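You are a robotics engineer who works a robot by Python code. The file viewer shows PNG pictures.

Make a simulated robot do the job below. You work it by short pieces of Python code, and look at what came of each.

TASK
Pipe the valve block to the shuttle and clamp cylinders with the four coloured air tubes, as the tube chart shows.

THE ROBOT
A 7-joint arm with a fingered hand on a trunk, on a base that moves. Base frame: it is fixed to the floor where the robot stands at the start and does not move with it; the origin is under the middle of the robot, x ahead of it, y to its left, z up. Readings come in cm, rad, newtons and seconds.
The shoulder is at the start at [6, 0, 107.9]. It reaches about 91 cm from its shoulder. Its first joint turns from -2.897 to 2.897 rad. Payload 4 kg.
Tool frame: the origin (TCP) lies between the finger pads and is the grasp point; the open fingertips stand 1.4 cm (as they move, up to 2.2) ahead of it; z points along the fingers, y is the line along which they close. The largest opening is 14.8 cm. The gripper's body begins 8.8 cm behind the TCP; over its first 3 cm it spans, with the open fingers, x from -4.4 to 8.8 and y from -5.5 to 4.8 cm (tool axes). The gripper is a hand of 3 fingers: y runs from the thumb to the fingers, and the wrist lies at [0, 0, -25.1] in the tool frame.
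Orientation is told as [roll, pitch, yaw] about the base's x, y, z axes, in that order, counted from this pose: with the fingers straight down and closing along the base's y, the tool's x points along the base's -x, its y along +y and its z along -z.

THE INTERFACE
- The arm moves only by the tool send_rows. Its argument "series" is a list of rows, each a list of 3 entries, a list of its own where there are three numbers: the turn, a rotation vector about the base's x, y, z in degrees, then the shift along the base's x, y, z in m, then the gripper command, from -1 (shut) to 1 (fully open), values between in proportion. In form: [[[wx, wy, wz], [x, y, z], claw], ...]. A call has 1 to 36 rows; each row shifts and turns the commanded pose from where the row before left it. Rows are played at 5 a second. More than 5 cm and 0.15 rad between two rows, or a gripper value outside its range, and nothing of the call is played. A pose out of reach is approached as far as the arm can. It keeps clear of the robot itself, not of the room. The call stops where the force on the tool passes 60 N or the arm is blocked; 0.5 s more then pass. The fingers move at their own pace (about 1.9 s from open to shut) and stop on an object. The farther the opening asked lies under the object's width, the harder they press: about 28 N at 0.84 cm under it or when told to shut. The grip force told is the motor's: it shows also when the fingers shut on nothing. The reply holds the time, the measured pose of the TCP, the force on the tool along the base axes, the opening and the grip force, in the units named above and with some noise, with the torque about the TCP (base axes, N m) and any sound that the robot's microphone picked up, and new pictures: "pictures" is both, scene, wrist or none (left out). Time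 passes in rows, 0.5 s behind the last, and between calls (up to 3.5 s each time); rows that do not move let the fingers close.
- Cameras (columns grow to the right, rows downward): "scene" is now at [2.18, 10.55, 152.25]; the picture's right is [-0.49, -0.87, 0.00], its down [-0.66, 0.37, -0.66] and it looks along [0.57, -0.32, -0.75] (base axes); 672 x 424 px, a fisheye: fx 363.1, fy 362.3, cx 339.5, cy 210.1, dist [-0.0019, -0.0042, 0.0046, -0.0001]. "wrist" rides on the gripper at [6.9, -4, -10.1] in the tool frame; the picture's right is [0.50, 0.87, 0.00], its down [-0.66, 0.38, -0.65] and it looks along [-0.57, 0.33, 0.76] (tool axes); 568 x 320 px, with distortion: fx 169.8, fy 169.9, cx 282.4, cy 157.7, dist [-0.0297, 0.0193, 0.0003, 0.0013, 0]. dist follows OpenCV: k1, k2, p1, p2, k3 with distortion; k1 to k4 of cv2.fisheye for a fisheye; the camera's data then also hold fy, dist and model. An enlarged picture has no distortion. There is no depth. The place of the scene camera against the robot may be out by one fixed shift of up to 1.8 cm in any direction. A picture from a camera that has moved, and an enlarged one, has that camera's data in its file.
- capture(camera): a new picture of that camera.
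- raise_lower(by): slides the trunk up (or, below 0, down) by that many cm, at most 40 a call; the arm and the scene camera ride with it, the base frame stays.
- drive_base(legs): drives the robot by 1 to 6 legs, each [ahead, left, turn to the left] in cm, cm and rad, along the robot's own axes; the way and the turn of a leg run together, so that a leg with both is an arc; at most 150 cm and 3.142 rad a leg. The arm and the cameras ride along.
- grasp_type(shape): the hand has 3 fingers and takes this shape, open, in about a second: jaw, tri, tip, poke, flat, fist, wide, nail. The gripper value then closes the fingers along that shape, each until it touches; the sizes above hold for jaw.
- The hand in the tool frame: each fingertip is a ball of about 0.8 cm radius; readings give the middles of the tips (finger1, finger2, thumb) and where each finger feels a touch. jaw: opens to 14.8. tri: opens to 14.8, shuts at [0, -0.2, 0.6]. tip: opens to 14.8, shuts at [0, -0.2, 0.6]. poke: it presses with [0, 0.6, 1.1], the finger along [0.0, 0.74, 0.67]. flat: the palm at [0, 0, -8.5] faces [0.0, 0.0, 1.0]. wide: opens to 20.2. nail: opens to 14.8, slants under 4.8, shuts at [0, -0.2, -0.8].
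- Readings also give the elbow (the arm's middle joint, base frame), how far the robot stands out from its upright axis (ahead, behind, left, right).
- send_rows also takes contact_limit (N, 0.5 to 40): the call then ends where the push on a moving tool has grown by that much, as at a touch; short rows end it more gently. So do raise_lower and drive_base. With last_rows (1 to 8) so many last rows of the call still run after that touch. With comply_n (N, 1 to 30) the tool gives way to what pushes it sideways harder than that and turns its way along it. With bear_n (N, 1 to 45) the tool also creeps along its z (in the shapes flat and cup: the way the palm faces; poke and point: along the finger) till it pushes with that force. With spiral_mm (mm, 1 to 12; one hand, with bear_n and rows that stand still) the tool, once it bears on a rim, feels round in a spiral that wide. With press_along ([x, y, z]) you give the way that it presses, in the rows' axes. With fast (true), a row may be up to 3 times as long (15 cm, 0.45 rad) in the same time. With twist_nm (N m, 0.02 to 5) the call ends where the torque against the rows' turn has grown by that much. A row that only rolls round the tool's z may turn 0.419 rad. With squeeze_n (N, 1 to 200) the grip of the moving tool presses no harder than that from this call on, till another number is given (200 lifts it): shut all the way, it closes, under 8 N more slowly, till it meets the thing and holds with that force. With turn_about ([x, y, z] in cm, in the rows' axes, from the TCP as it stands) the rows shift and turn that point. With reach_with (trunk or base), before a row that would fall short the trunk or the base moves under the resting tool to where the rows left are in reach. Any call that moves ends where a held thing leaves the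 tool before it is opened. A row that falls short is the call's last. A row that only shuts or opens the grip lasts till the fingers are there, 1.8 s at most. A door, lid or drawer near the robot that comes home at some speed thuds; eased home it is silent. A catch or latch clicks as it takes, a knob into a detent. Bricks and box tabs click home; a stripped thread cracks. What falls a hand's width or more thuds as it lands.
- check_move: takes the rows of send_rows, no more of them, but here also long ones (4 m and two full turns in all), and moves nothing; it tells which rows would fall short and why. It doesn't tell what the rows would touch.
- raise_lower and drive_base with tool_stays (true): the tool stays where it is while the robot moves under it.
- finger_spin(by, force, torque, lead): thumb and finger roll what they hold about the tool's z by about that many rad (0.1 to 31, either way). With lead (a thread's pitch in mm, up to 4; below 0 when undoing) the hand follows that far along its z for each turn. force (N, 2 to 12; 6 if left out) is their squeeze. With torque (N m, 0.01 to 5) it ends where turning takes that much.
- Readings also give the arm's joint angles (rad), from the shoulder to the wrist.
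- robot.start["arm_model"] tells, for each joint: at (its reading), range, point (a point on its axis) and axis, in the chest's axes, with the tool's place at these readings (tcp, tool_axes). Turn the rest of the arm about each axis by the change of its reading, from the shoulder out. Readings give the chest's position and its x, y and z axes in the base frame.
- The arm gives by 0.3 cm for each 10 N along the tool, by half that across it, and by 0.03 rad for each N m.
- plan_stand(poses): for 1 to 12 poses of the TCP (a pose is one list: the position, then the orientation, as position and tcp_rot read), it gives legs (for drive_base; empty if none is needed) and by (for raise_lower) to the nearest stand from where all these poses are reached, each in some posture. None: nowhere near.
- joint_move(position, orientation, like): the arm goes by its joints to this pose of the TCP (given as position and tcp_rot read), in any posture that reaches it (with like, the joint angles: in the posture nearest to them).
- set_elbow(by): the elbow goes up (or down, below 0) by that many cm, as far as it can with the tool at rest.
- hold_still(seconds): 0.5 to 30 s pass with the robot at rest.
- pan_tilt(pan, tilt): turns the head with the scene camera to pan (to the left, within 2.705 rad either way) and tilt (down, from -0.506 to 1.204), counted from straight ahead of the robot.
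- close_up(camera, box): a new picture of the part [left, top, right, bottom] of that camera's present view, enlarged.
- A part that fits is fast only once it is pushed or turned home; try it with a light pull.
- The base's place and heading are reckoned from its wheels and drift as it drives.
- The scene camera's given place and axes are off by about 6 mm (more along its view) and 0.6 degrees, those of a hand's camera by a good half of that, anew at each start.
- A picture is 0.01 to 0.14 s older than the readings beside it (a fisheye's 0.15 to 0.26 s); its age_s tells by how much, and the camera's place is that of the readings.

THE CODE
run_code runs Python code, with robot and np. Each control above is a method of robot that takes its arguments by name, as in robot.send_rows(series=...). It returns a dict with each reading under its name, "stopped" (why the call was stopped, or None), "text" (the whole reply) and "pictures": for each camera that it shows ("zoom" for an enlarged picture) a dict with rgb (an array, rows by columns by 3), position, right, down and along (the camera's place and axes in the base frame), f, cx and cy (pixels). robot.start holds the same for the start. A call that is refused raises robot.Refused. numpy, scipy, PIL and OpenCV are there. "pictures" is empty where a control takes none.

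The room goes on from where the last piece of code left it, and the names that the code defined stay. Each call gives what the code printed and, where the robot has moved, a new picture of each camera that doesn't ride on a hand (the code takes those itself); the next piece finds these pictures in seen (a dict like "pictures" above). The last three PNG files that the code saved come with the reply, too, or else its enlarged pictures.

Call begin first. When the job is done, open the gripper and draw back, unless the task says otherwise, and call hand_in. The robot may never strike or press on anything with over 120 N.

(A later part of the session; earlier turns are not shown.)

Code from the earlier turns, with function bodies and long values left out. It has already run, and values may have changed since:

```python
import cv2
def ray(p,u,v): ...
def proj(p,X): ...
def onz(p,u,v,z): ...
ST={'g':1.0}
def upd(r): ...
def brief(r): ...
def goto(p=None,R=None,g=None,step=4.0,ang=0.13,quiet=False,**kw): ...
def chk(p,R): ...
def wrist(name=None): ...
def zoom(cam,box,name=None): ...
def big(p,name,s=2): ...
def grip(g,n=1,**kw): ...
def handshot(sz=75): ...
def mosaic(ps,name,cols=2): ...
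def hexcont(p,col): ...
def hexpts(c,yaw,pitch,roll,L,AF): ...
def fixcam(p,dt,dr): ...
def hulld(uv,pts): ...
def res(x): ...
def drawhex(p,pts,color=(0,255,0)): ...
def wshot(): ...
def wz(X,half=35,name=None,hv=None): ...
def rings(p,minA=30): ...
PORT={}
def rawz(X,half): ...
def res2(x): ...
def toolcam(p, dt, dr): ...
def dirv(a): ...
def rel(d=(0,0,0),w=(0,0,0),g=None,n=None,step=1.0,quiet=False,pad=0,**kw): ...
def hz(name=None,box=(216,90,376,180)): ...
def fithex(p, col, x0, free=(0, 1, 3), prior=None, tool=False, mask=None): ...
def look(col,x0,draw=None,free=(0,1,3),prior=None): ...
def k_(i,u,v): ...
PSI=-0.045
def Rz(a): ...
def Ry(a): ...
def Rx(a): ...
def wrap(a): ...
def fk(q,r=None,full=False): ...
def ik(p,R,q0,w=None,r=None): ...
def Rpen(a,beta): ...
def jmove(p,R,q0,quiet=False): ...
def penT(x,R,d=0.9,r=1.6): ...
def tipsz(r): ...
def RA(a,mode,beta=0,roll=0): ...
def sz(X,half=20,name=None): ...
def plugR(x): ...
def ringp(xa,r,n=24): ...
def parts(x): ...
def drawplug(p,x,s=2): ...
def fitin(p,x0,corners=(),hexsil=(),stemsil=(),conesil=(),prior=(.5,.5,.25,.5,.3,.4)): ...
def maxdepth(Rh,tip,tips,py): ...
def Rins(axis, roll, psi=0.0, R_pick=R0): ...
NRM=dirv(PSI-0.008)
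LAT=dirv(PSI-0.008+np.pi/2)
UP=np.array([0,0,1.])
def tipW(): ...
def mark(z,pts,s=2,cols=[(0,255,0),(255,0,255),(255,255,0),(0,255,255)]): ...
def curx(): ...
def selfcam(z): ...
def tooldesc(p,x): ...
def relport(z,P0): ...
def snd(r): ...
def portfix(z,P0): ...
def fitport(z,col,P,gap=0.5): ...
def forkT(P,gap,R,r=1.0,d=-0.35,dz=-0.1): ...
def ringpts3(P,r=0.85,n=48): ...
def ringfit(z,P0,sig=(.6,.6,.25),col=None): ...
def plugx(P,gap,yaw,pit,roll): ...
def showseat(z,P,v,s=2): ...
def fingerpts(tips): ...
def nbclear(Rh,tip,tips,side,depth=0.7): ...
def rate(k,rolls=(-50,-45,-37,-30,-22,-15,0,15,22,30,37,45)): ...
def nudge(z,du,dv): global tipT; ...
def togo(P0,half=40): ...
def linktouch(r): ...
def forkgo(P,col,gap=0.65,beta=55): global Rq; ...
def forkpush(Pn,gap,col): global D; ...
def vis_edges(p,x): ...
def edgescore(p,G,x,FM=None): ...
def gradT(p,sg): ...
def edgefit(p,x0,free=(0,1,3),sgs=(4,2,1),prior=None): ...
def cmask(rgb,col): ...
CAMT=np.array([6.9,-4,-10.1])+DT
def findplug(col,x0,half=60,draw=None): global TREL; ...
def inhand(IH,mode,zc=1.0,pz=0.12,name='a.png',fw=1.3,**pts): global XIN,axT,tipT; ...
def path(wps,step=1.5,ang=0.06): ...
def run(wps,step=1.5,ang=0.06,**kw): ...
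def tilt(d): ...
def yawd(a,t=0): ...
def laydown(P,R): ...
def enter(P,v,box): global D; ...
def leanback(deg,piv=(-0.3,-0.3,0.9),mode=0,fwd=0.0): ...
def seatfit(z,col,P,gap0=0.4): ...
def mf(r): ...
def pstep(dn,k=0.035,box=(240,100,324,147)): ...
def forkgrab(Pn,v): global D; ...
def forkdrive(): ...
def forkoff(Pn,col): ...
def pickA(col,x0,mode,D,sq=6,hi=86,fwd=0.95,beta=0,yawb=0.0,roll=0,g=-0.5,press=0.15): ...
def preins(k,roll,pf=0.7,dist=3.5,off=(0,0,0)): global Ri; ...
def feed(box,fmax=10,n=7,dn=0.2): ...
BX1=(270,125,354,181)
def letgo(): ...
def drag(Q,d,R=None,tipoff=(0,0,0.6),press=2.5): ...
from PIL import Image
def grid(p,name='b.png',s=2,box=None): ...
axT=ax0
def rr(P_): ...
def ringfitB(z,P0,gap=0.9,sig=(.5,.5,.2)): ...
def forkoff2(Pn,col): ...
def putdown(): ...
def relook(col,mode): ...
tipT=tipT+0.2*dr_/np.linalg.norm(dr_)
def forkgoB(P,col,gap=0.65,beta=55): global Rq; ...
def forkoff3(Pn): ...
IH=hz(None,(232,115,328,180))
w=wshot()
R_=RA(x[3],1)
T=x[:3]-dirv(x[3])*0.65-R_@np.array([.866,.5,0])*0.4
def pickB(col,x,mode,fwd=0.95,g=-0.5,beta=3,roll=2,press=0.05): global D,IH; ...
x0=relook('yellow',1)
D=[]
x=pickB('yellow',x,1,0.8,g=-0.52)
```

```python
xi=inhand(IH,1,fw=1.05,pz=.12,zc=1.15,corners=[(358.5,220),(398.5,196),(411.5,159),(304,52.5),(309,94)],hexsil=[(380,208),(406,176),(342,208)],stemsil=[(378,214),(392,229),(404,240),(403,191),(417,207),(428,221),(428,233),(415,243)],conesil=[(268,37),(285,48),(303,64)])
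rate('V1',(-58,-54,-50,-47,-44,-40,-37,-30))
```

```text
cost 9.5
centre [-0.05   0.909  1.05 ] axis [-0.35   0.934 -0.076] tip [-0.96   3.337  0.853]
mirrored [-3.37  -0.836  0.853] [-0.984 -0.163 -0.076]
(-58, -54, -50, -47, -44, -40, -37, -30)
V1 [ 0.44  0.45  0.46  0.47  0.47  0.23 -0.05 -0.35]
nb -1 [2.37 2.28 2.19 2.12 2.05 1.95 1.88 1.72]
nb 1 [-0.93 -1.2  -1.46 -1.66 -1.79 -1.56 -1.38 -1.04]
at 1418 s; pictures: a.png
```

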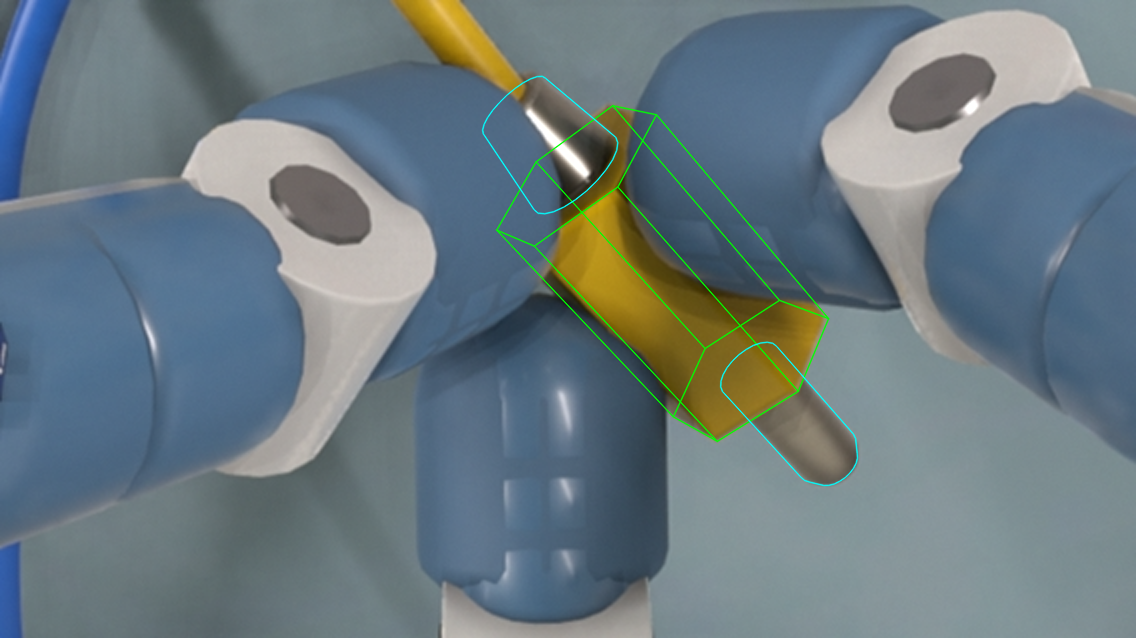

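```python
dr_=tipT-CAMT; tipT=tipT+0.2*dr_/np.linalg.norm(dr_); print(tipT)
r=rel(pad=3,quiet=True); tf=r['fingertips']; print(tf)
ax0=axT.copy()
ro=(-55,-50,-45,-42,-38,-30,-15,0,5,10)
print(ro)
for dz in(0,0.04,0.08,0.12):
  for dy in (0,0.04,0.08):
    a=Rz(-dy)@ax0; a[2]+=dz; a/=np.linalg.norm(a)
    print(dz,dy,np.round([maxdepth(Rins(a,r_),tipT,tf,PORT['V1'][1]) for r_ in ro],2))
```

```text
[-1.058  3.435  0.997]
[[1.29, 0.6, 0.58], [-1.11, 0.39, 0.4], [-0.01, -0.99, 0.44]]
(-55, -50, -45, -42, -38, -30, -15, 0, 5, 10)
0 0 [ 0.58  0.6   0.61  0.61  0.31 -0.1  -0.5  -0.53 -0.11 -0.16]
0 0.04 [ 0.65  0.66  0.68  0.68  0.49  0.04 -0.34 -0.39  0.01 -0.02]
0 0.08 [ 0.71  0.73  0.74  0.75  0.67  0.17 -0.19 -0.25  0.12  0.12]
0.04 0 [ 0.66  0.68  0.69  0.69  0.46  0.07 -0.3  -0.32  0.1  -0.02]
0.04 0.04 [ 0.73  0.75  0.76  0.76  0.63  0.21 -0.14 -0.18  0.22  0.12]
0.04 0.08 [ 0.81  0.82  0.83  0.83  0.81  0.34  0.01 -0.04  0.33  0.26]
0.08 0 [ 0.75  0.76  0.77  0.77  0.61  0.25 -0.1  -0.11  0.3   0.12]
0.08 0.04 [0.82 0.83 0.84 0.84 0.77 0.38 0.05 0.03 0.42 0.26]
0.08 0.08 [0.9  0.9  0.91 0.91 0.91 0.51 0.2  0.17 0.53 0.39]
0.12 0 [0.83 0.84 0.85 0.85 0.75 0.42 0.09 0.1  0.42 0.26]
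0.12 0.04 [0.91 0.92 0.92 0.92 0.91 0.55 0.24 0.24 0.54 0.39]
0.12 0.08 [0.98 0.99 0.99 0.99 0.99 0.68 0.38 0.37 0.65 0.52]
at 1418 s; pictures: scene
```

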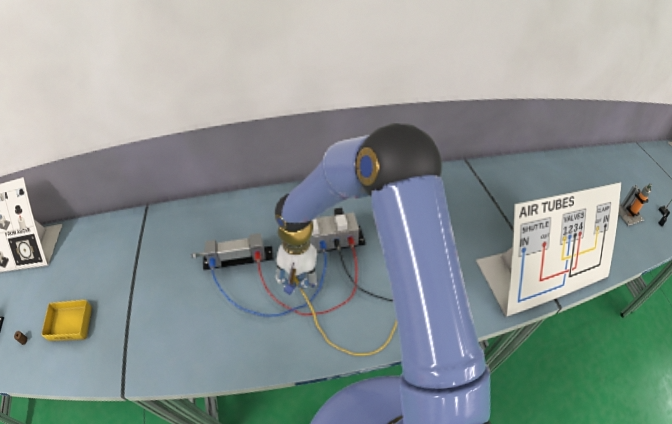

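```python
a=Rz(-0.03)@ax0; a[2]+=0.05; a/=np.linalg.norm(a)
Ri=Rins(a,-46,PSI-0.008); P0=np.array([73.5,31.1,84.2])
pp=P0-NRM*4.0-Ri@tipT; print(pp); chk(pp,Ri)
for k in range(5):
    r=goto(pp,Ri,step=0.6,ang=0.05,quiet=True)
    if not r['stopped']: break
r=rel(pad=3); print(r['joint angles'],r['elbow'],r['fingertips'])
z=wz(P0-NRM*1.8+[0,0,0.3],62); q=selfcam(z)
for g in rings(z):
    o,dd=ray(q,g[0],g[1]); print(g,o+dd*(1.70*z['f']/g[2])/(dd@q['along']))
Image.fromarray(drawplug(q,curx())).save('a.png'); big(wshot(),'b.png')
```

```text
[65.983 32.209 85.036]
every row is in reach
fingertips at the last pose, as now bent (base frame): [[66.1, 32.8, 83.7], [66.6, 31.3, 85.5], [65.0, 31.8, 85.1]]
t 1424.0 pos [65.9, 32.25, 85.11] rot [-0.347, -0.74, -1.171] F [0.4, 0.4, 0.0] T [0.06, 0.01, -0.02] w 1.11 ff 6.3 stop None {'touch': [[0.55, 0.58, 0.97], [-0.72, 0.63, 1.11], [-0.1, -0.46, 0.76]]}
[-0.503, 1.223, -0.079, 1.121, -0.618, 1.319, 0.492] [43.54, 40.31, 122.52] [[1.08, 0.67, 0.59], [-1.06, 0.3, 0.42], [-0.01, -0.99, 0.44]]
[315.379 190.019  74.06   56.179] [73.646 30.474 84.21 ]
at 1424 s; pictures: scene, a.png, b.png
```

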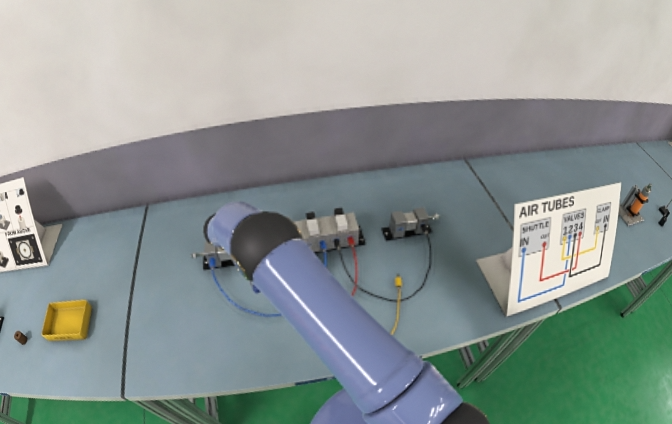

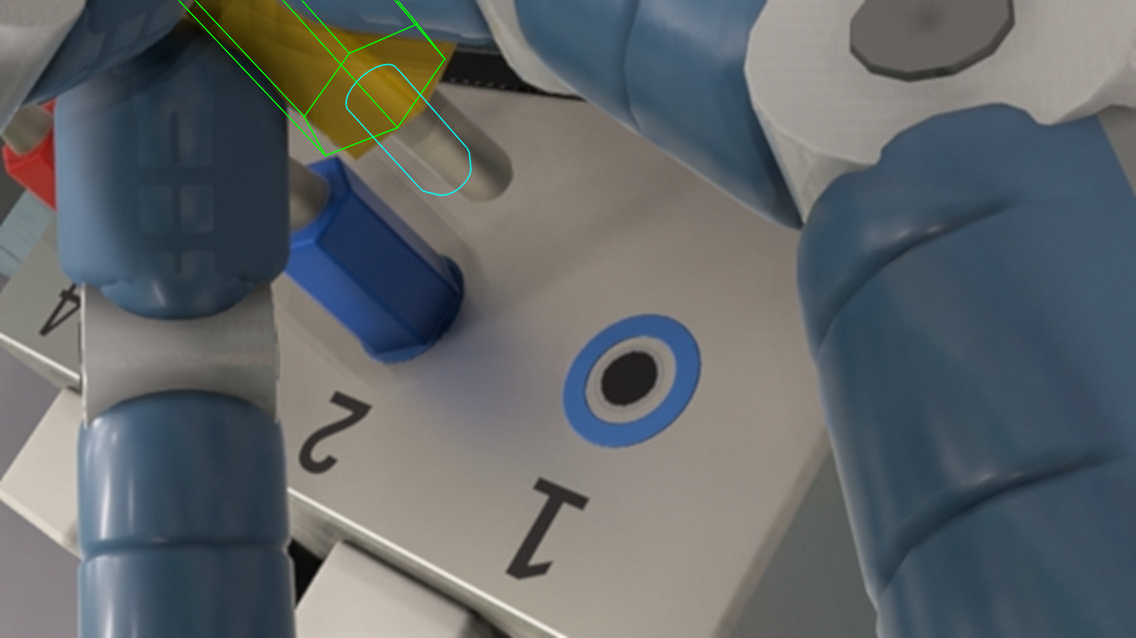

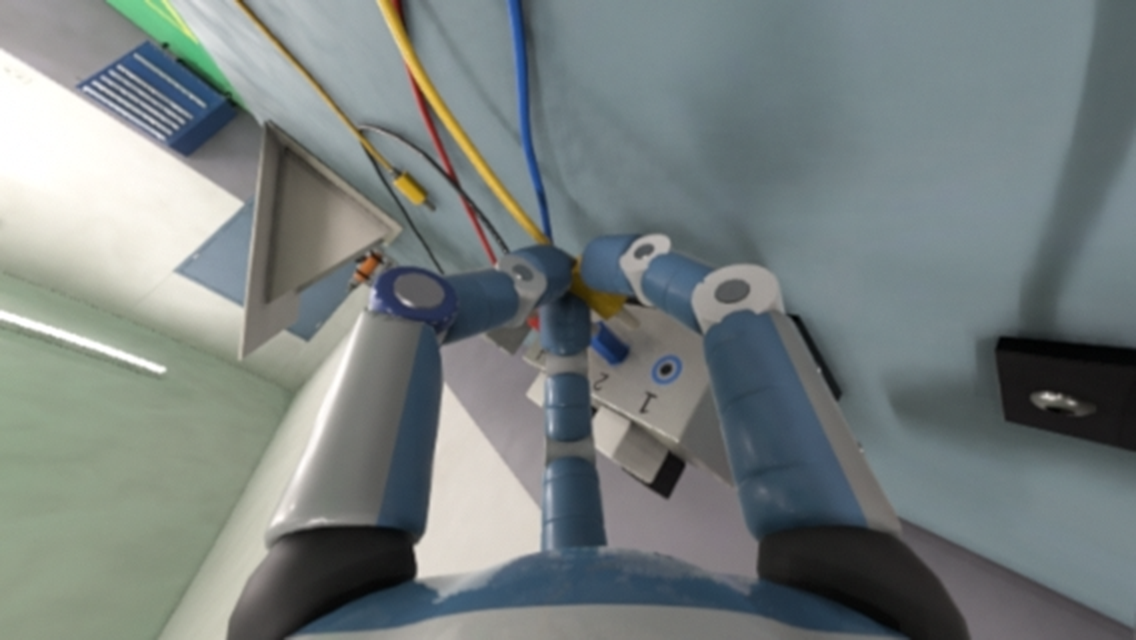

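```python
r=rel(pad=6,quiet=True); print(r['fingertips'],r['touch'])
IH=hz(None,(238,115,334,180)); grid(IH)
```

```text
[[1.08, 0.67, 0.59], [-1.1, 0.35, 0.35], [-0.01, -0.99, 0.44]] [[0.66, 0.47, 0.86], [-0.71, 0.45, 1.23], [-0.11, -0.45, 0.67]]
at 1426 s; pictures: scene, b.png
```

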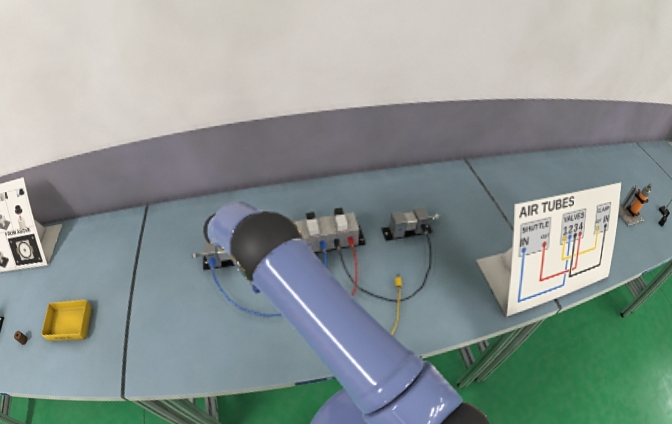

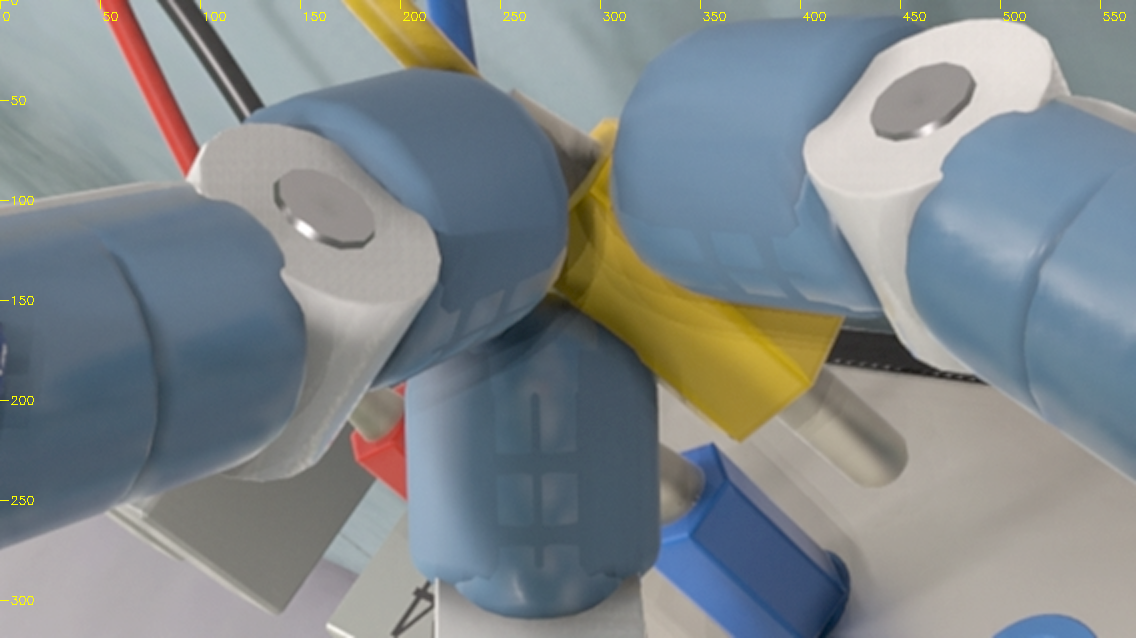

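```python
xi=inhand(IH,1,fw=1.1,pz=.12,zc=1.15,corners=[(369.5,221),(406,192),(302,60)],hexsil=[(388,207),(420,162),(413,178)],stemsil=[(391,210),(405,225),(423,240),(414,185),(432,203),(451,220),(453,233),(436,243)],conesil=[(258,45),(278,58),(297,70)])
dr_=tipT-CAMT; tipT=tipT+0.15*dr_/np.linalg.norm(dr_); print(tipT)
tf=ST['r']['fingertips']; ax0=axT.copy()
ro=(-55,-50,-45,-42,-38,-30)
print(ro)
for dz in(0,0.04,0.08,0.12):
  for dy in (-0.04,0,0.04):
    a=Rz(-dy)@ax0; a[2]+=dz; a/=np.linalg.norm(a)
    print(dz,dy,np.round([maxdepth(Rins(a,r_),tipT,tf,PORT['V1'][1]) for r_ in ro],2))
print('present axis in world',ST['R']@ax0)
```

```text
cost 6.5
centre [-0.004  0.941  0.939] axis [-0.175  0.961 -0.212] tip [-0.459  3.441  0.386]
mirrored [-3.209 -1.323  0.386] [-0.92  -0.329 -0.212]
[-0.529  3.518  0.494]
(-55, -50, -45, -42, -38, -30)
0 -0.04 [ 0.69  0.7   0.56  0.18 -0.04 -0.23]
0 0 [ 0.75  0.77  0.78  0.38  0.13 -0.06]
0 0.04 [0.82 0.84 0.85 0.6  0.3  0.11]
0.04 -0.04 [ 0.76  0.77  0.68  0.32  0.12 -0.05]
0.04 0 [0.83 0.84 0.85 0.52 0.28 0.12]
0.04 0.04 [0.9  0.91 0.92 0.72 0.45 0.28]
0.08 -0.04 [0.83 0.84 0.8  0.46 0.27 0.12]
0.08 0 [0.91 0.91 0.92 0.65 0.43 0.29]
0.08 0.04 [0.98 0.99 0.99 0.85 0.6  0.45]
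0.12 -0.04 [0.9  0.91 0.91 0.6  0.42 0.29]
0.12 0 [0.98 0.99 0.99 0.78 0.58 0.45]
0.12 0.04 [1.06 1.06 1.06 0.97 0.75 0.61]
present axis in world [0.983 0.182 0.024]
at 1426 s; pictures: a.png
```

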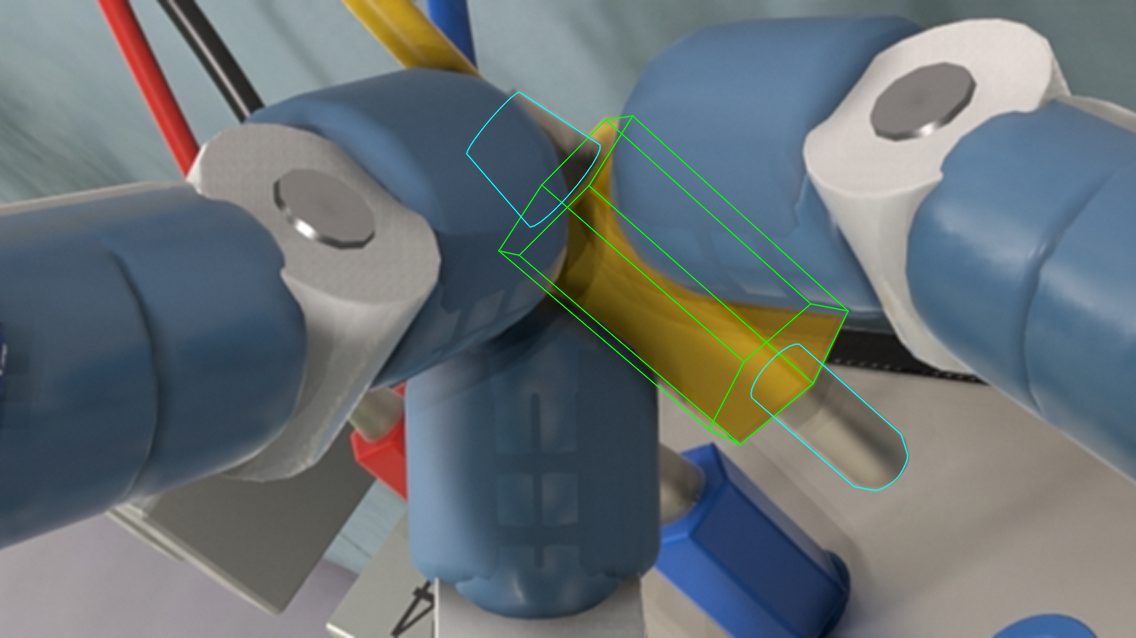

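```python
a=Rz(-0.01)@ax0; a[2]+=0.03; a/=np.linalg.norm(a)
Ri=Rins(a,-48,PSI-0.008); P0=np.array([73.6,30.5,84.2])
pp=P0-NRM*3.0-Ri@tipT; print(pp); chk(pp+NRM*4,Ri)
for k in range(5):
    r=goto(pp,Ri,step=0.4,ang=0.04,quiet=True)
    if not r['stopped']: break
r=rel(pad=3); print(r['joint angles'],r['elbow'],r['fingertips'])
P,v,im=togo(P0,50)
Image.fromarray(cv2.resize(im,(1136,640))).save('a.png'); big(wshot(),'b.png')
```

```text
[67.245 31.635 85.016]
would fall short: row 1 (row 1: the arm is stretched; short by 1.1 cm and 0.035 rad; no clear posture reaches the last pose from here; it does with the base 10.0 cm ahead and 0.0 to the left; it does with the tool turned by [0.401, -0.279, 0.175] rad about the base axes; with reach_with the robot looks for a place from which the rows are in reach)
fingertips at the last pose, as now bent (base frame): [[71.5, 31.7, 83.7], [71.6, 30.3, 85.5], [70.2, 31.2, 85.1]]
t 1428.9 pos [67.11, 31.57, 85.18] rot [-0.363, -0.79, -1.376] F [-0.1, 0.0, -0.7] T [0.0, -0.01, 0.01] w 1.08 ff 5.7 stop None {'touch': [[0.65, 0.56, 0.88], [-0.72, 0.53, 1.17], [-0.1, -0.52, 0.75]]}
[-0.45, 1.424, -0.094, 0.71, -0.532, 1.607, 0.494] [45.49, 38.98, 115.49] [[1.08, 0.67, 0.59], [-1.1, 0.35, 0.35], [-0.01, -0.93, 0.41]]
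port [73.557 30.353 84.253] e 0.36 to go (n,lat,up) [ 3.094 -0.098 -0.099]
at 1429 s; pictures: scene, a.png, b.png
```

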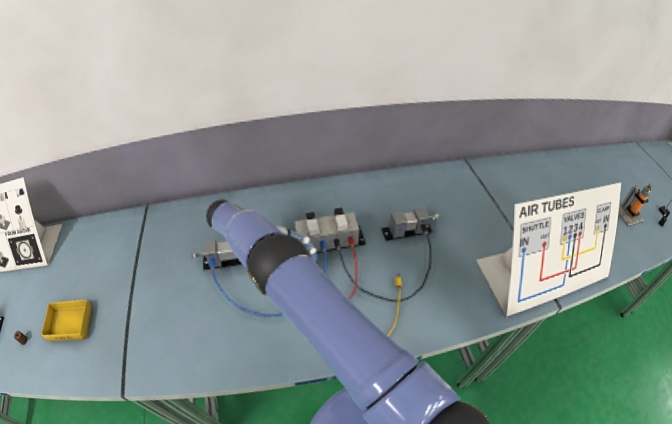

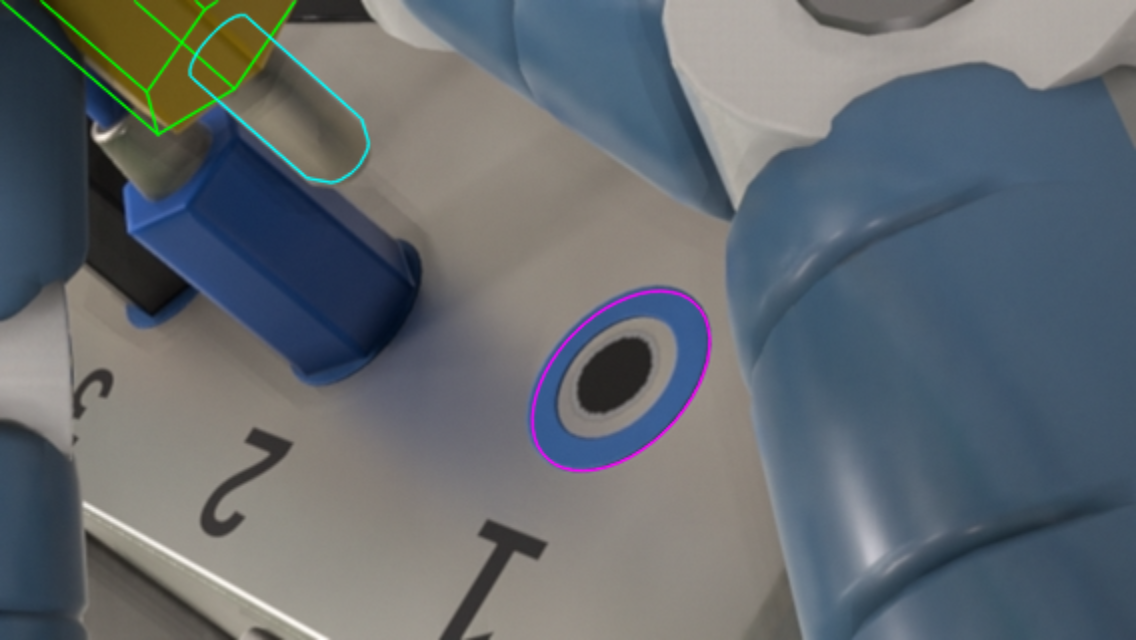

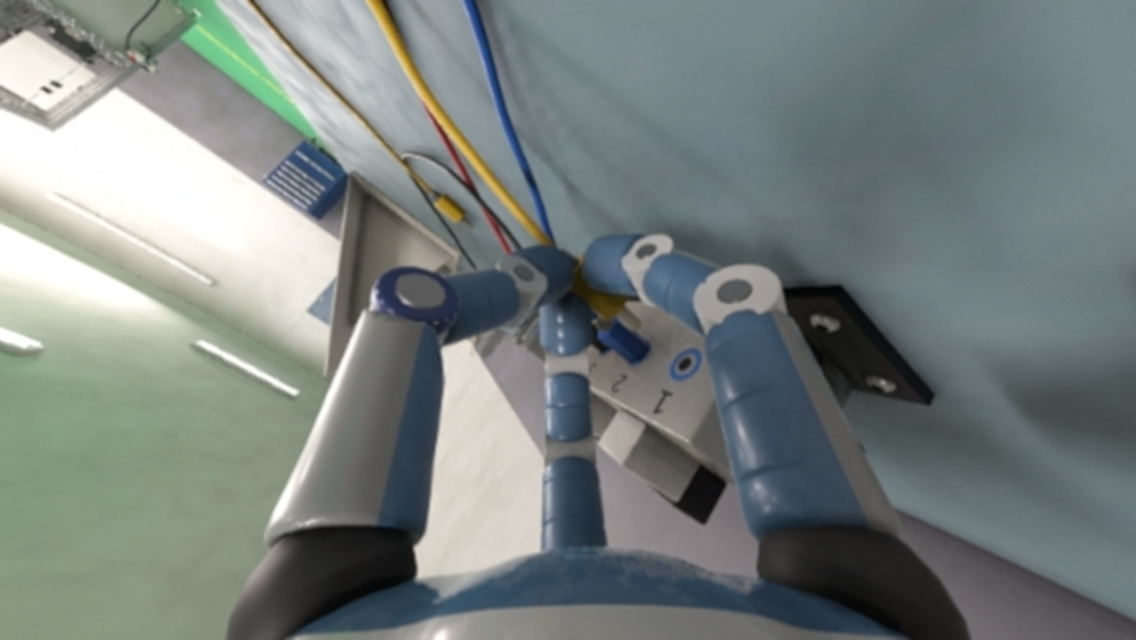

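```python
r=upd(robot.drive_base(legs=[[10.0,8.0,0.0]],tool_stays=True)); print(r['robot x, y, heading'],r['position'],r['tcp_rot'],r['stopped'],r['joint angles'],r['fingertips'])
r=goto(ST['p'],Ri,quiet=True); rel(pad=2,quiet=True)
P,v,im=togo(P,50)
chk(ST['p']+NRM*4.5,Ri)
rel(v-NRM*1.2,step=0.3,pad=2,contact_limit=2.5)
P,v,im=togo(P)
Image.fromarray(cv2.resize(im,(1136,640))).save('a.png')
```

```text
[18.41, 33.26, -0.027] [67.08, 31.58, 85.14] [-0.359, -0.794, -1.385] None [-0.457, 1.073, -0.147, 1.538, -0.581, 1.169, 0.703] [[1.08, 0.67, 0.59], [-1.1, 0.35, 0.35], [-0.01, -0.93, 0.41]]
port [73.748 30.309 84.123] e 0.41 to go (n,lat,up) [ 3.199 -0.104 -0.034]
every row is in reach
fingertips at the last pose, as now bent (base frame): [[72.0, 31.7, 83.7], [72.0, 30.3, 85.5], [70.7, 31.1, 85.0]]
t 1435.8 pos [69.18, 31.43, 85.08] rot [-0.359, -0.794, -1.385] F [0.6, -0.7, -0.9] T [-0.01, 0.03, -0.01] w 0.96 ff 5.7 stop None {'touch': [[0.61, 0.56, 0.91], [-0.8, 0.6, 1.2], [-0.18, -0.28, 0.78]]}
port [73.667 30.29  84.212] e 0.75 to go (n,lat,up) [ 1.134 -0.102 -0.055]
at 1436 s; pictures: scene, a.png
```

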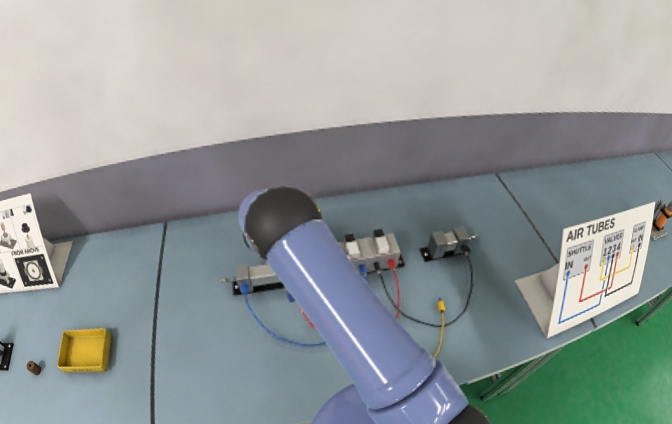

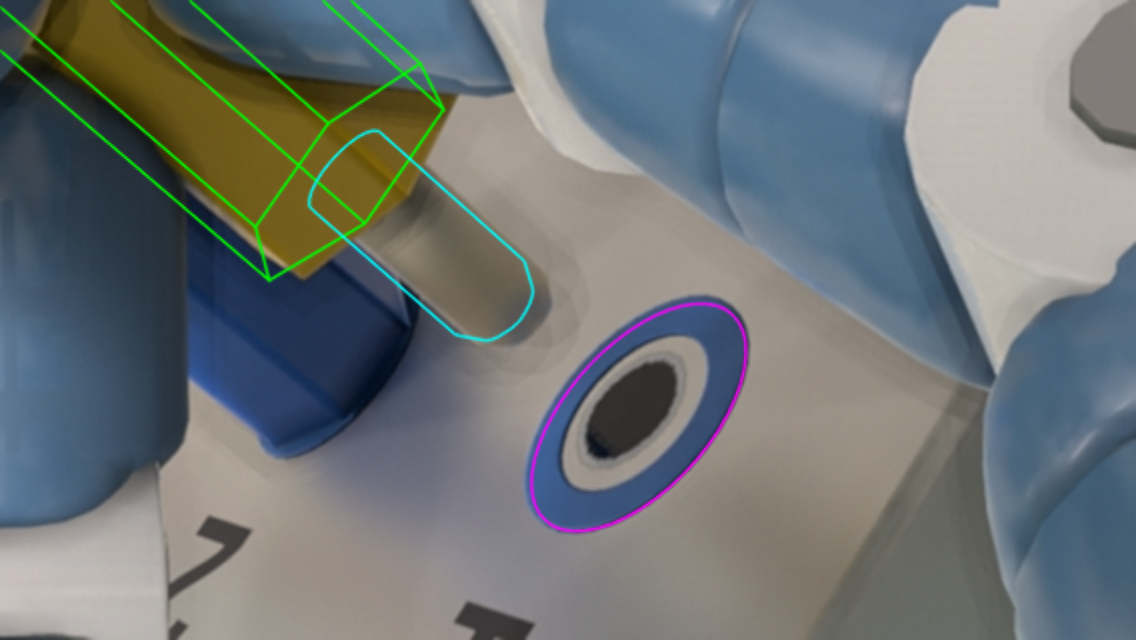

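```python
z=wz(P-NRM*0.7,40); nudge(z,8,2)
P,v,im=togo(P)
rel(v-NRM*0.45,step=0.3,pad=2,contact_limit=2.5,quiet=True)
P,v,im=togo(P)
r=rel(v-NRM*(v@NRM),pad=1,quiet=True)
z1=wz(P-NRM*0.5,24)
r=rel(NRM*(v@NRM+0.3),step=0.1,pad=2,contact_limit=2.0)
r=rel(pad=3,quiet=True); print(r['position'],r['mean force'],r['fingertips'])
z=wz(P-NRM*0.5,24); grid(z); mosaic([cv2.resize(im,(568,320)),cv2.resize(z1['rgb'],(568,320))],'a.png')
```

```text
port [73.651 30.316 84.219] e 0.71 to go (n,lat,up) [ 1.031 -0.108 -0.013]
port [73.736 30.126 84.114] e 0.59 to go (n,lat,up) [ 0.597 -0.141 -0.078]
t 1440.0 pos [70.16, 31.04, 84.98] rot [-0.359, -0.794, -1.385] F [-1.7, 0.2, 0.1] T [-0.02, 0.01, 0.02] w 1.19 ff 5.7 stop stopped in row 7: the force on the tool changed by as much as was asked; the commanded pose now lies on the row's line, as far along as the tool got {'touch': [[0.74, 0.49, 0.82], [-0.66, 0.6, 1.26], [0.03, -0.46, 0.79]]}
[70.14, 31.05, 85.02] [-0.88, -0.06, -0.22] [[1.23, 0.63, 0.56], [-1.1, 0.33, 0.42], [0.01, -0.95, 0.43]]
at 1441 s; pictures: scene, b.png, a.png
```

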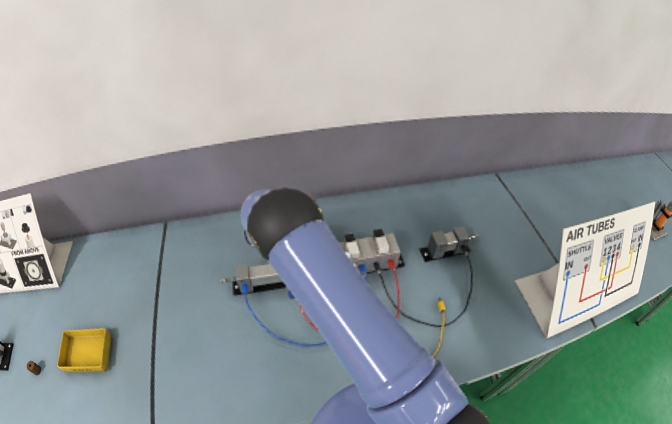

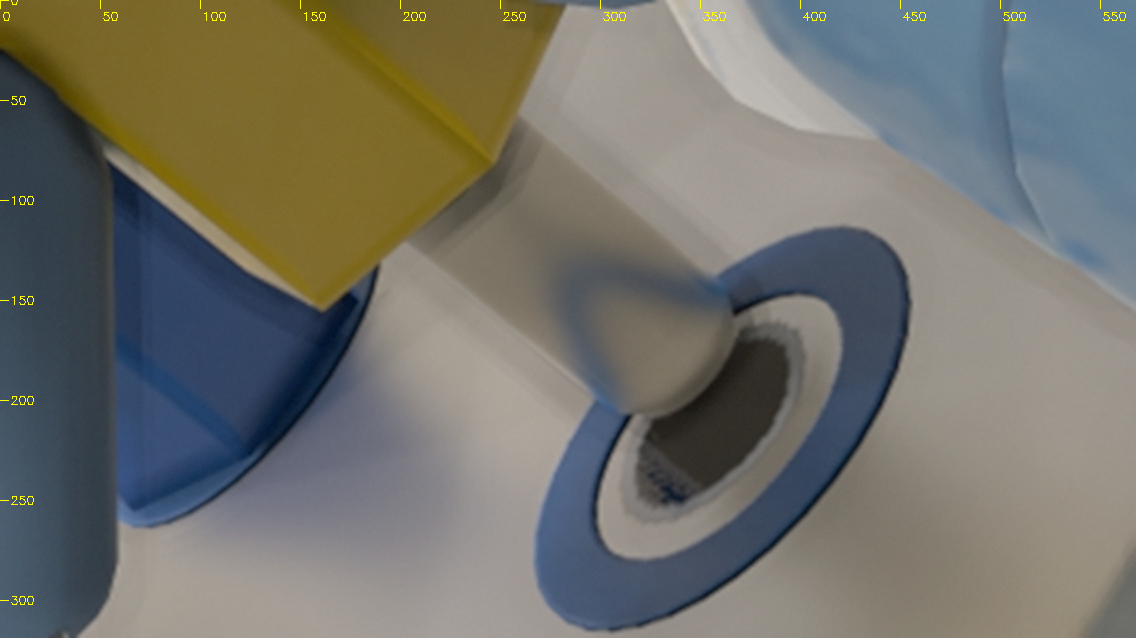

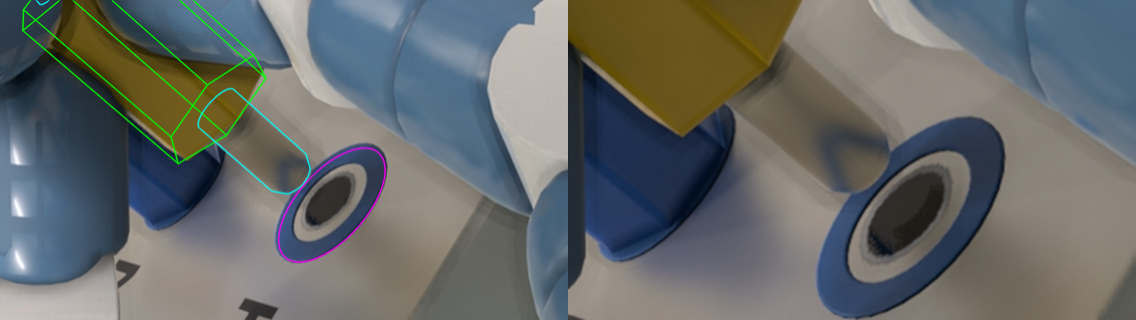

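```python
q=selfcam(z); Pr,e=ringfit(q,P); print(Pr,e,proj(q,Pr))
o,dd=ray(q,337,177); Tc=o+dd*((Pr-o)@NRM)/(dd@NRM); dv=Pr-Tc; print('tip at',Tc,dv@LAT,dv[2])
tipOld=tipT.copy(); tipT=z['tR'].T@(Tc-z['tp']); print(tipOld,tipT)
r=rel(-NRM*0.3,step=0.15,pad=2,quiet=True); print(r['position'],r['mean force'],r['fingertips'])
r=rel(dv*0.85,step=0.15,pad=3,quiet=True); print(r['position'],r['mean force'],r['fingertips'])
def closeview(P):
    z=wz(P-NRM*0.5,24); q=selfcam(z); Pr,e=ringfit(q,P)
    im=z['rgb'].copy(); cv2.polylines(im,[np.round(proj(q,ringpts3(Pr))*8).astype(np.int32)],True,(255,0,255),1,cv2.LINE_AA,3)
    tp_=proj(q,z['tp']+z['tR']@tipT)[0]; cv2.circle(im,tuple(np.round(tp_).astype(int)),2,(255,0,0),-1)
    for s_ in (0,.2,.4,.6,.8): cv2.circle(im,tuple(np.round(proj(q,Pr-NRM*s_)[0]).astype(int)),1,(0,255,0),-1)
    v=Pr-(z['tp']+z['tR']@tipT); c=proj(q,Pr)[0]
    print('ring',Pr,c,'tip px',tp_,'to go',np.array([v@NRM,v@LAT,v[2]]),'px per 0.1 lat,up,n',proj(q,Pr+LAT*.1)[0]-c,proj(q,Pr+UP*.1)[0]-c,proj(q,Pr+NRM*.1)[0]-c)
    grid({'rgb':im}); return z,q,Pr,v
z,q,Pr,v=closeview(P)
```

```text
[73.663 30.301 84.281] 0.548123913464953 [[358.329 213.877]]
tip at [73.632 29.727 83.993] 0.5745967102131166 0.287314056963794
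[-0.497  3.611  0.478] [-0.631  3.725  0.852]
[69.81, 31.03, 85.06] [0.17, 0.03, 0.26] [[1.23, 0.63, 0.56], [-1.1, 0.33, 0.42], [-0.05, -0.98, 0.42]]
[69.9, 31.59, 85.21] [-0.04, -0.04, -0.34] [[1.23, 0.63, 0.56], [-1.1, 0.33, 0.42], [-0.05, -0.98, 0.42]]
ring [73.699 30.531 84.237] [345.251 220.463] tip px [300.965 189.15 ] to go [0.292 0.279 0.053] px per 0.1 lat,up,n [7.589 0.898] [-7.231 11.14 ] [9.453 7.955]
at 1445 s; pictures: scene, b.png
```

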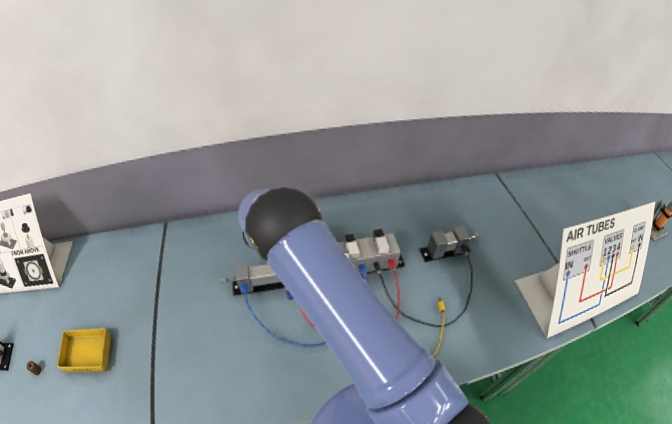

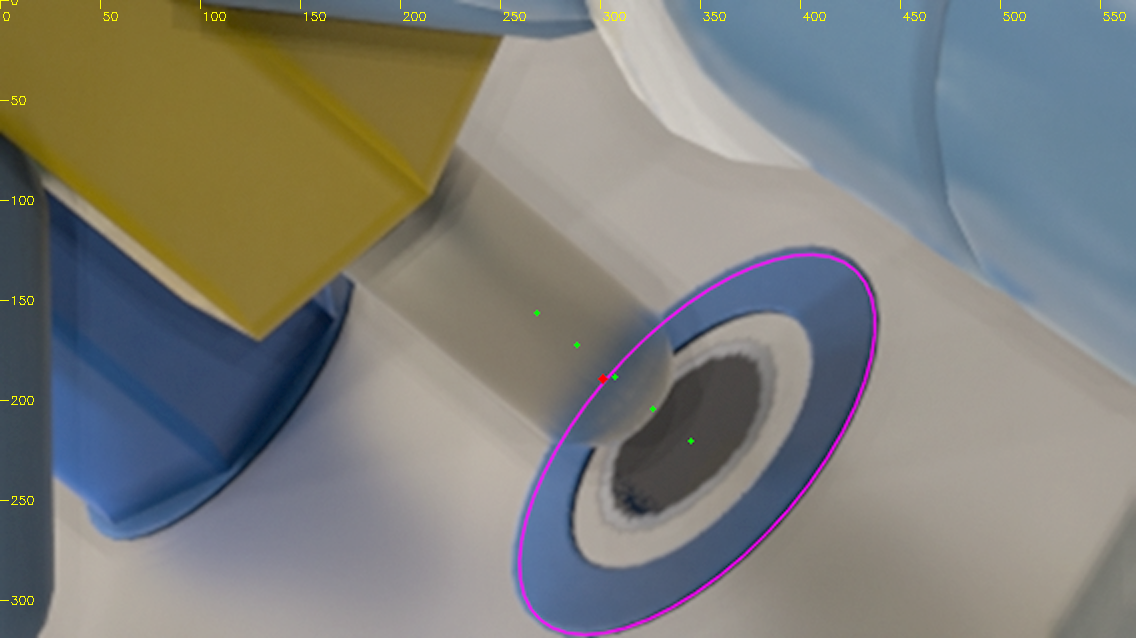

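```python
r=rel(LAT*0.1+UP*0.02,pad=2,quiet=True)
r=rel(NRM*0.6,step=0.1,pad=2,contact_limit=2.0)
r=rel(pad=3,quiet=True); print(r['position'],r['mean force'],r['fingertips'])
z,q,Pr,v=closeview(P)
```

```text
t 1447.8 pos [70.33, 31.61, 85.21] rot [-0.359, -0.794, -1.385] F [-1.2, -0.9, 0.0] T [0.02, 0.02, -0.01] w 1.18 ff 5.7 stop None {'touch': [[0.56, 0.62, 0.91], [-0.73, 0.59, 1.24], [-0.12, -0.59, 0.92]]}
[70.33, 31.61, 85.22] [-1.15, -0.14, -0.22] [[1.15, 0.54, 0.61], [-1.08, 0.32, 0.46], [-0.05, -0.98, 0.42]]
ring [73.579 30.266 84.186] [347.669 216.091] tip px [372.59  236.392] to go [-0.242 -0.034 -0.007] px per 0.1 lat,up,n [7.08  0.557] [-7.253 10.99 ] [9.505 7.987]
at 1449 s; pictures: scene, b.png
```

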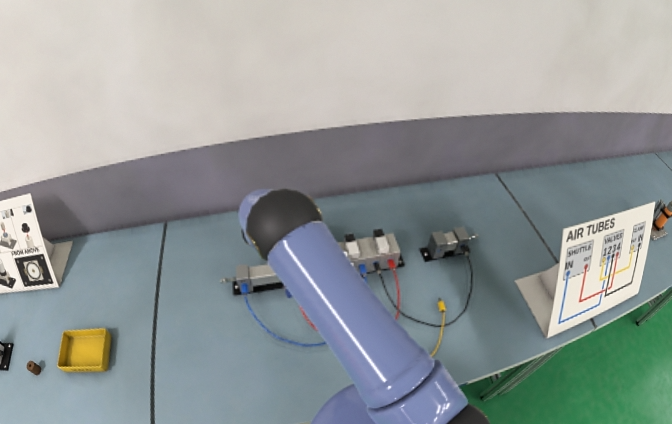

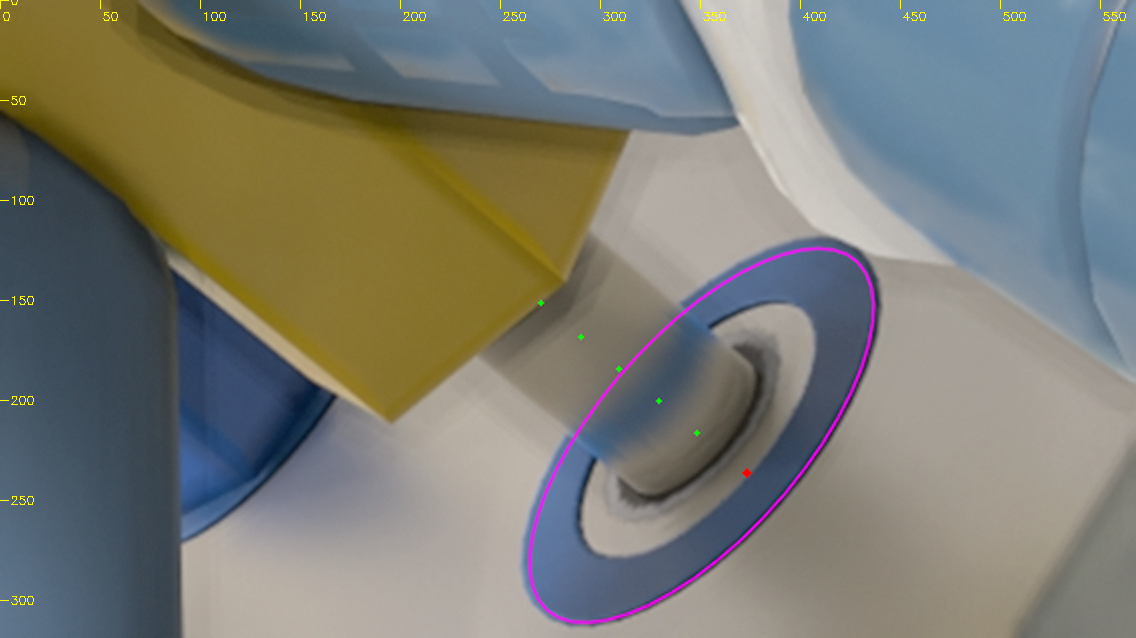

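```python
D=[]
r=feed(BX1,fmax=7.5,n=5,dn=0.17)
mosaic([cv2.resize(d_,(378,252)) for d_ in D],'a.png',3)
z,q,Pr,v=closeview(P)
```

```text
[70.6, 31.6, 85.27] [-2.81, -0.19, 0.09] [[1.24, 0.55, 0.59], [-1.08, 0.32, 0.46], [-0.01, -0.93, 0.39]] 6.5 [] None
    [[0.57, 0.54, 0.86], [-0.73, 0.47, 1.29], [0.03, -0.56, 0.94]]
[70.76, 31.57, 85.31] [-3.38, 0.04, -0.52] [[1.19, 0.4, 0.43], [-1.09, 0.3, 0.33], [-0.01, -0.93, 0.39]] 5.2 [] None
    [[0.59, 0.44, 0.84], [-0.78, 0.49, 1.31], [0.01, -0.92, 1.04]]
[70.8, 31.59, 85.26] [-4.76, 0.0, 0.2] [[1.19, 0.4, 0.43], [-1.09, 0.3, 0.33], [0.01, -1.12, 0.47]] 6.4 [] None
    [[0.57, 0.27, 0.8], [-0.76, 0.43, 1.32], [0.0, -0.99, 1.02]]
[71.02, 31.53, 85.23] [-3.68, -0.08, 0.66] [[1.19, 0.4, 0.43], [-1.09, 0.3, 0.33], [0.01, -1.12, 0.47]] 5.8 [] None
    [[0.62, 0.47, 0.83], [-0.68, 0.47, 1.35], [0.04, -0.95, 1.05]]
[71.05, 31.51, 85.22] [-5.79, 0.63, 0.54] [[1.19, 0.4, 0.43], [-1.09, 0.3, 0.33], [0.01, -1.12, 0.47]] 5.7 [] None
    [[0.6, 0.34, 0.74], [-0.73, 0.33, 1.31], [0.04, -0.99, 1.03]]
ring [73.642 30.336 83.942] [367.794 188.275] tip px [426.272 284.472] to go [-0.901  0.113 -0.245] px per 0.1 lat,up,n [6.682 0.022] [-7.175 10.668] [9.391 7.998]
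at 1455 s; pictures: scene, a.png, b.png
```

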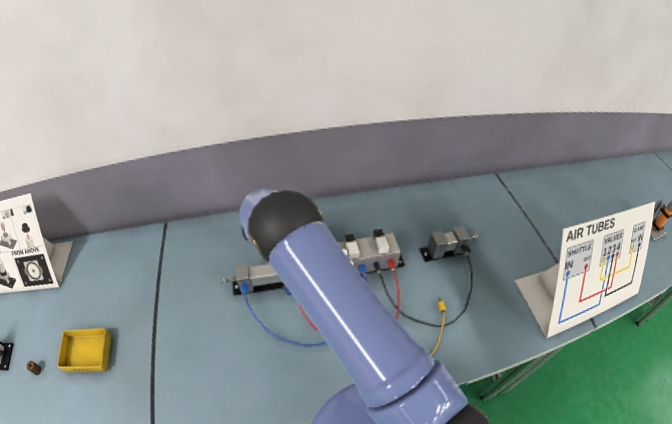

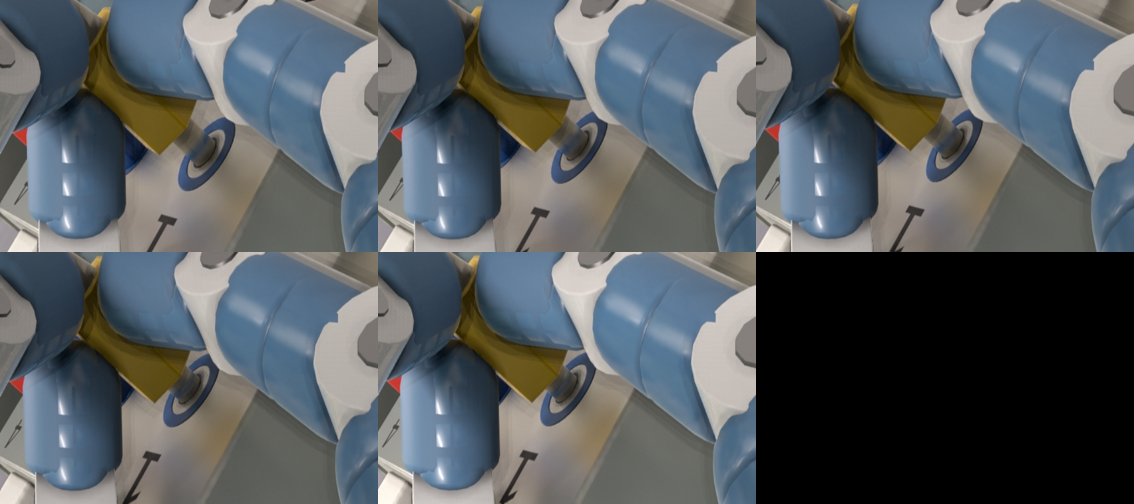

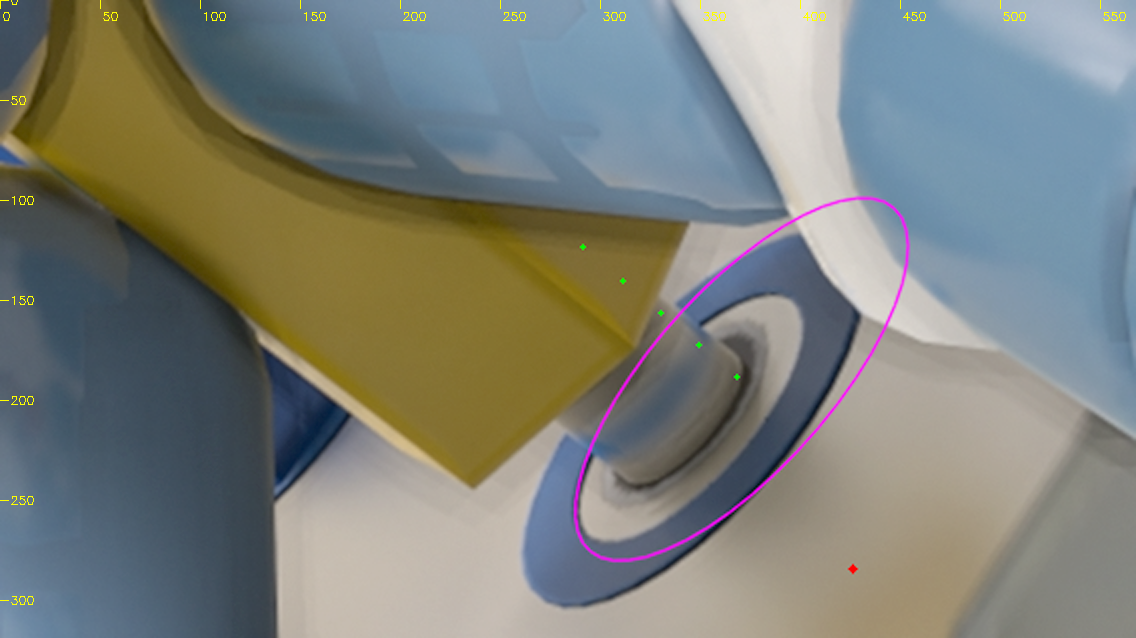

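```python
def letgo2():
    F=-mf(ST['r'])@NRM
    rel(-NRM*0.035*F,step=0.2,pad=1,quiet=True)
    r=rel(-NRM*0.25-ST['R'][:,2]*0.3,g=-0.78,n=3,pad=2)
    r=rel(-NRM*0.55-ST['R'][:,2]*0.7,g=-0.72,n=3,pad=1)
    r=rel(-NRM*0.7-ST['R'][:,2]*2.5,step=0.6,pad=1)
    r=rel(-NRM*2+[0,0,6],step=1.5,g=-0.4,quiet=True)
letgo2()
P=np.array([73.65,30.35,84.2])
Pn,v=forkgoB(P,'yellow',0.7)
```

```text
t 1456.8 pos [70.84, 31.84, 85.39] rot [-0.357, -0.794, -1.387] F [-3.3, 0.6, 1.3] T [0.0, -0.06, -0.03] w 1.7 ff 0.1 stop None {'touch': [None, [-2.57, 2.3, -0.58], None]}
t 1457.9 pos [70.52, 32.33, 85.92] rot [-0.36, -0.794, -1.386] F [-0.3, -0.8, -0.2] T [0.0, 0.02, 0.02] w 2.13 ff 0.1 stop None {}
t 1459.4 pos [70.31, 34.03, 87.47] rot [-0.357, -0.791, -1.387] F [-0.7, -0.2, 1.2] T [0.0, -0.01, -0.04] w 2.12 ff 0.1 stop None {}
Traceback (most recent call last):
  File "code209", line 10, in <module>
    Pn,v=forkgoB(P,'yellow',0.7)
         ~~~~~~~^^^^^^^^^^^^^^^^
  File "code181", line 9, in forkgoB
    jmove(T+[-4,0,11],Rq,QP,quiet=True)
    ~~~~~^^^^^^^^^^^^^^^^^^^^^^^^^^^^^^
  File "code43", line 3, in jmove
    assert e<0.3,(q,e)
           ^^^^^
AssertionError: (array([ 0.329,  0.508,  0.274,  2.566,  0.033, -0.823,  0.881]), np.float64(4.03295751423658))
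at 1461 s; pictures: scene
```

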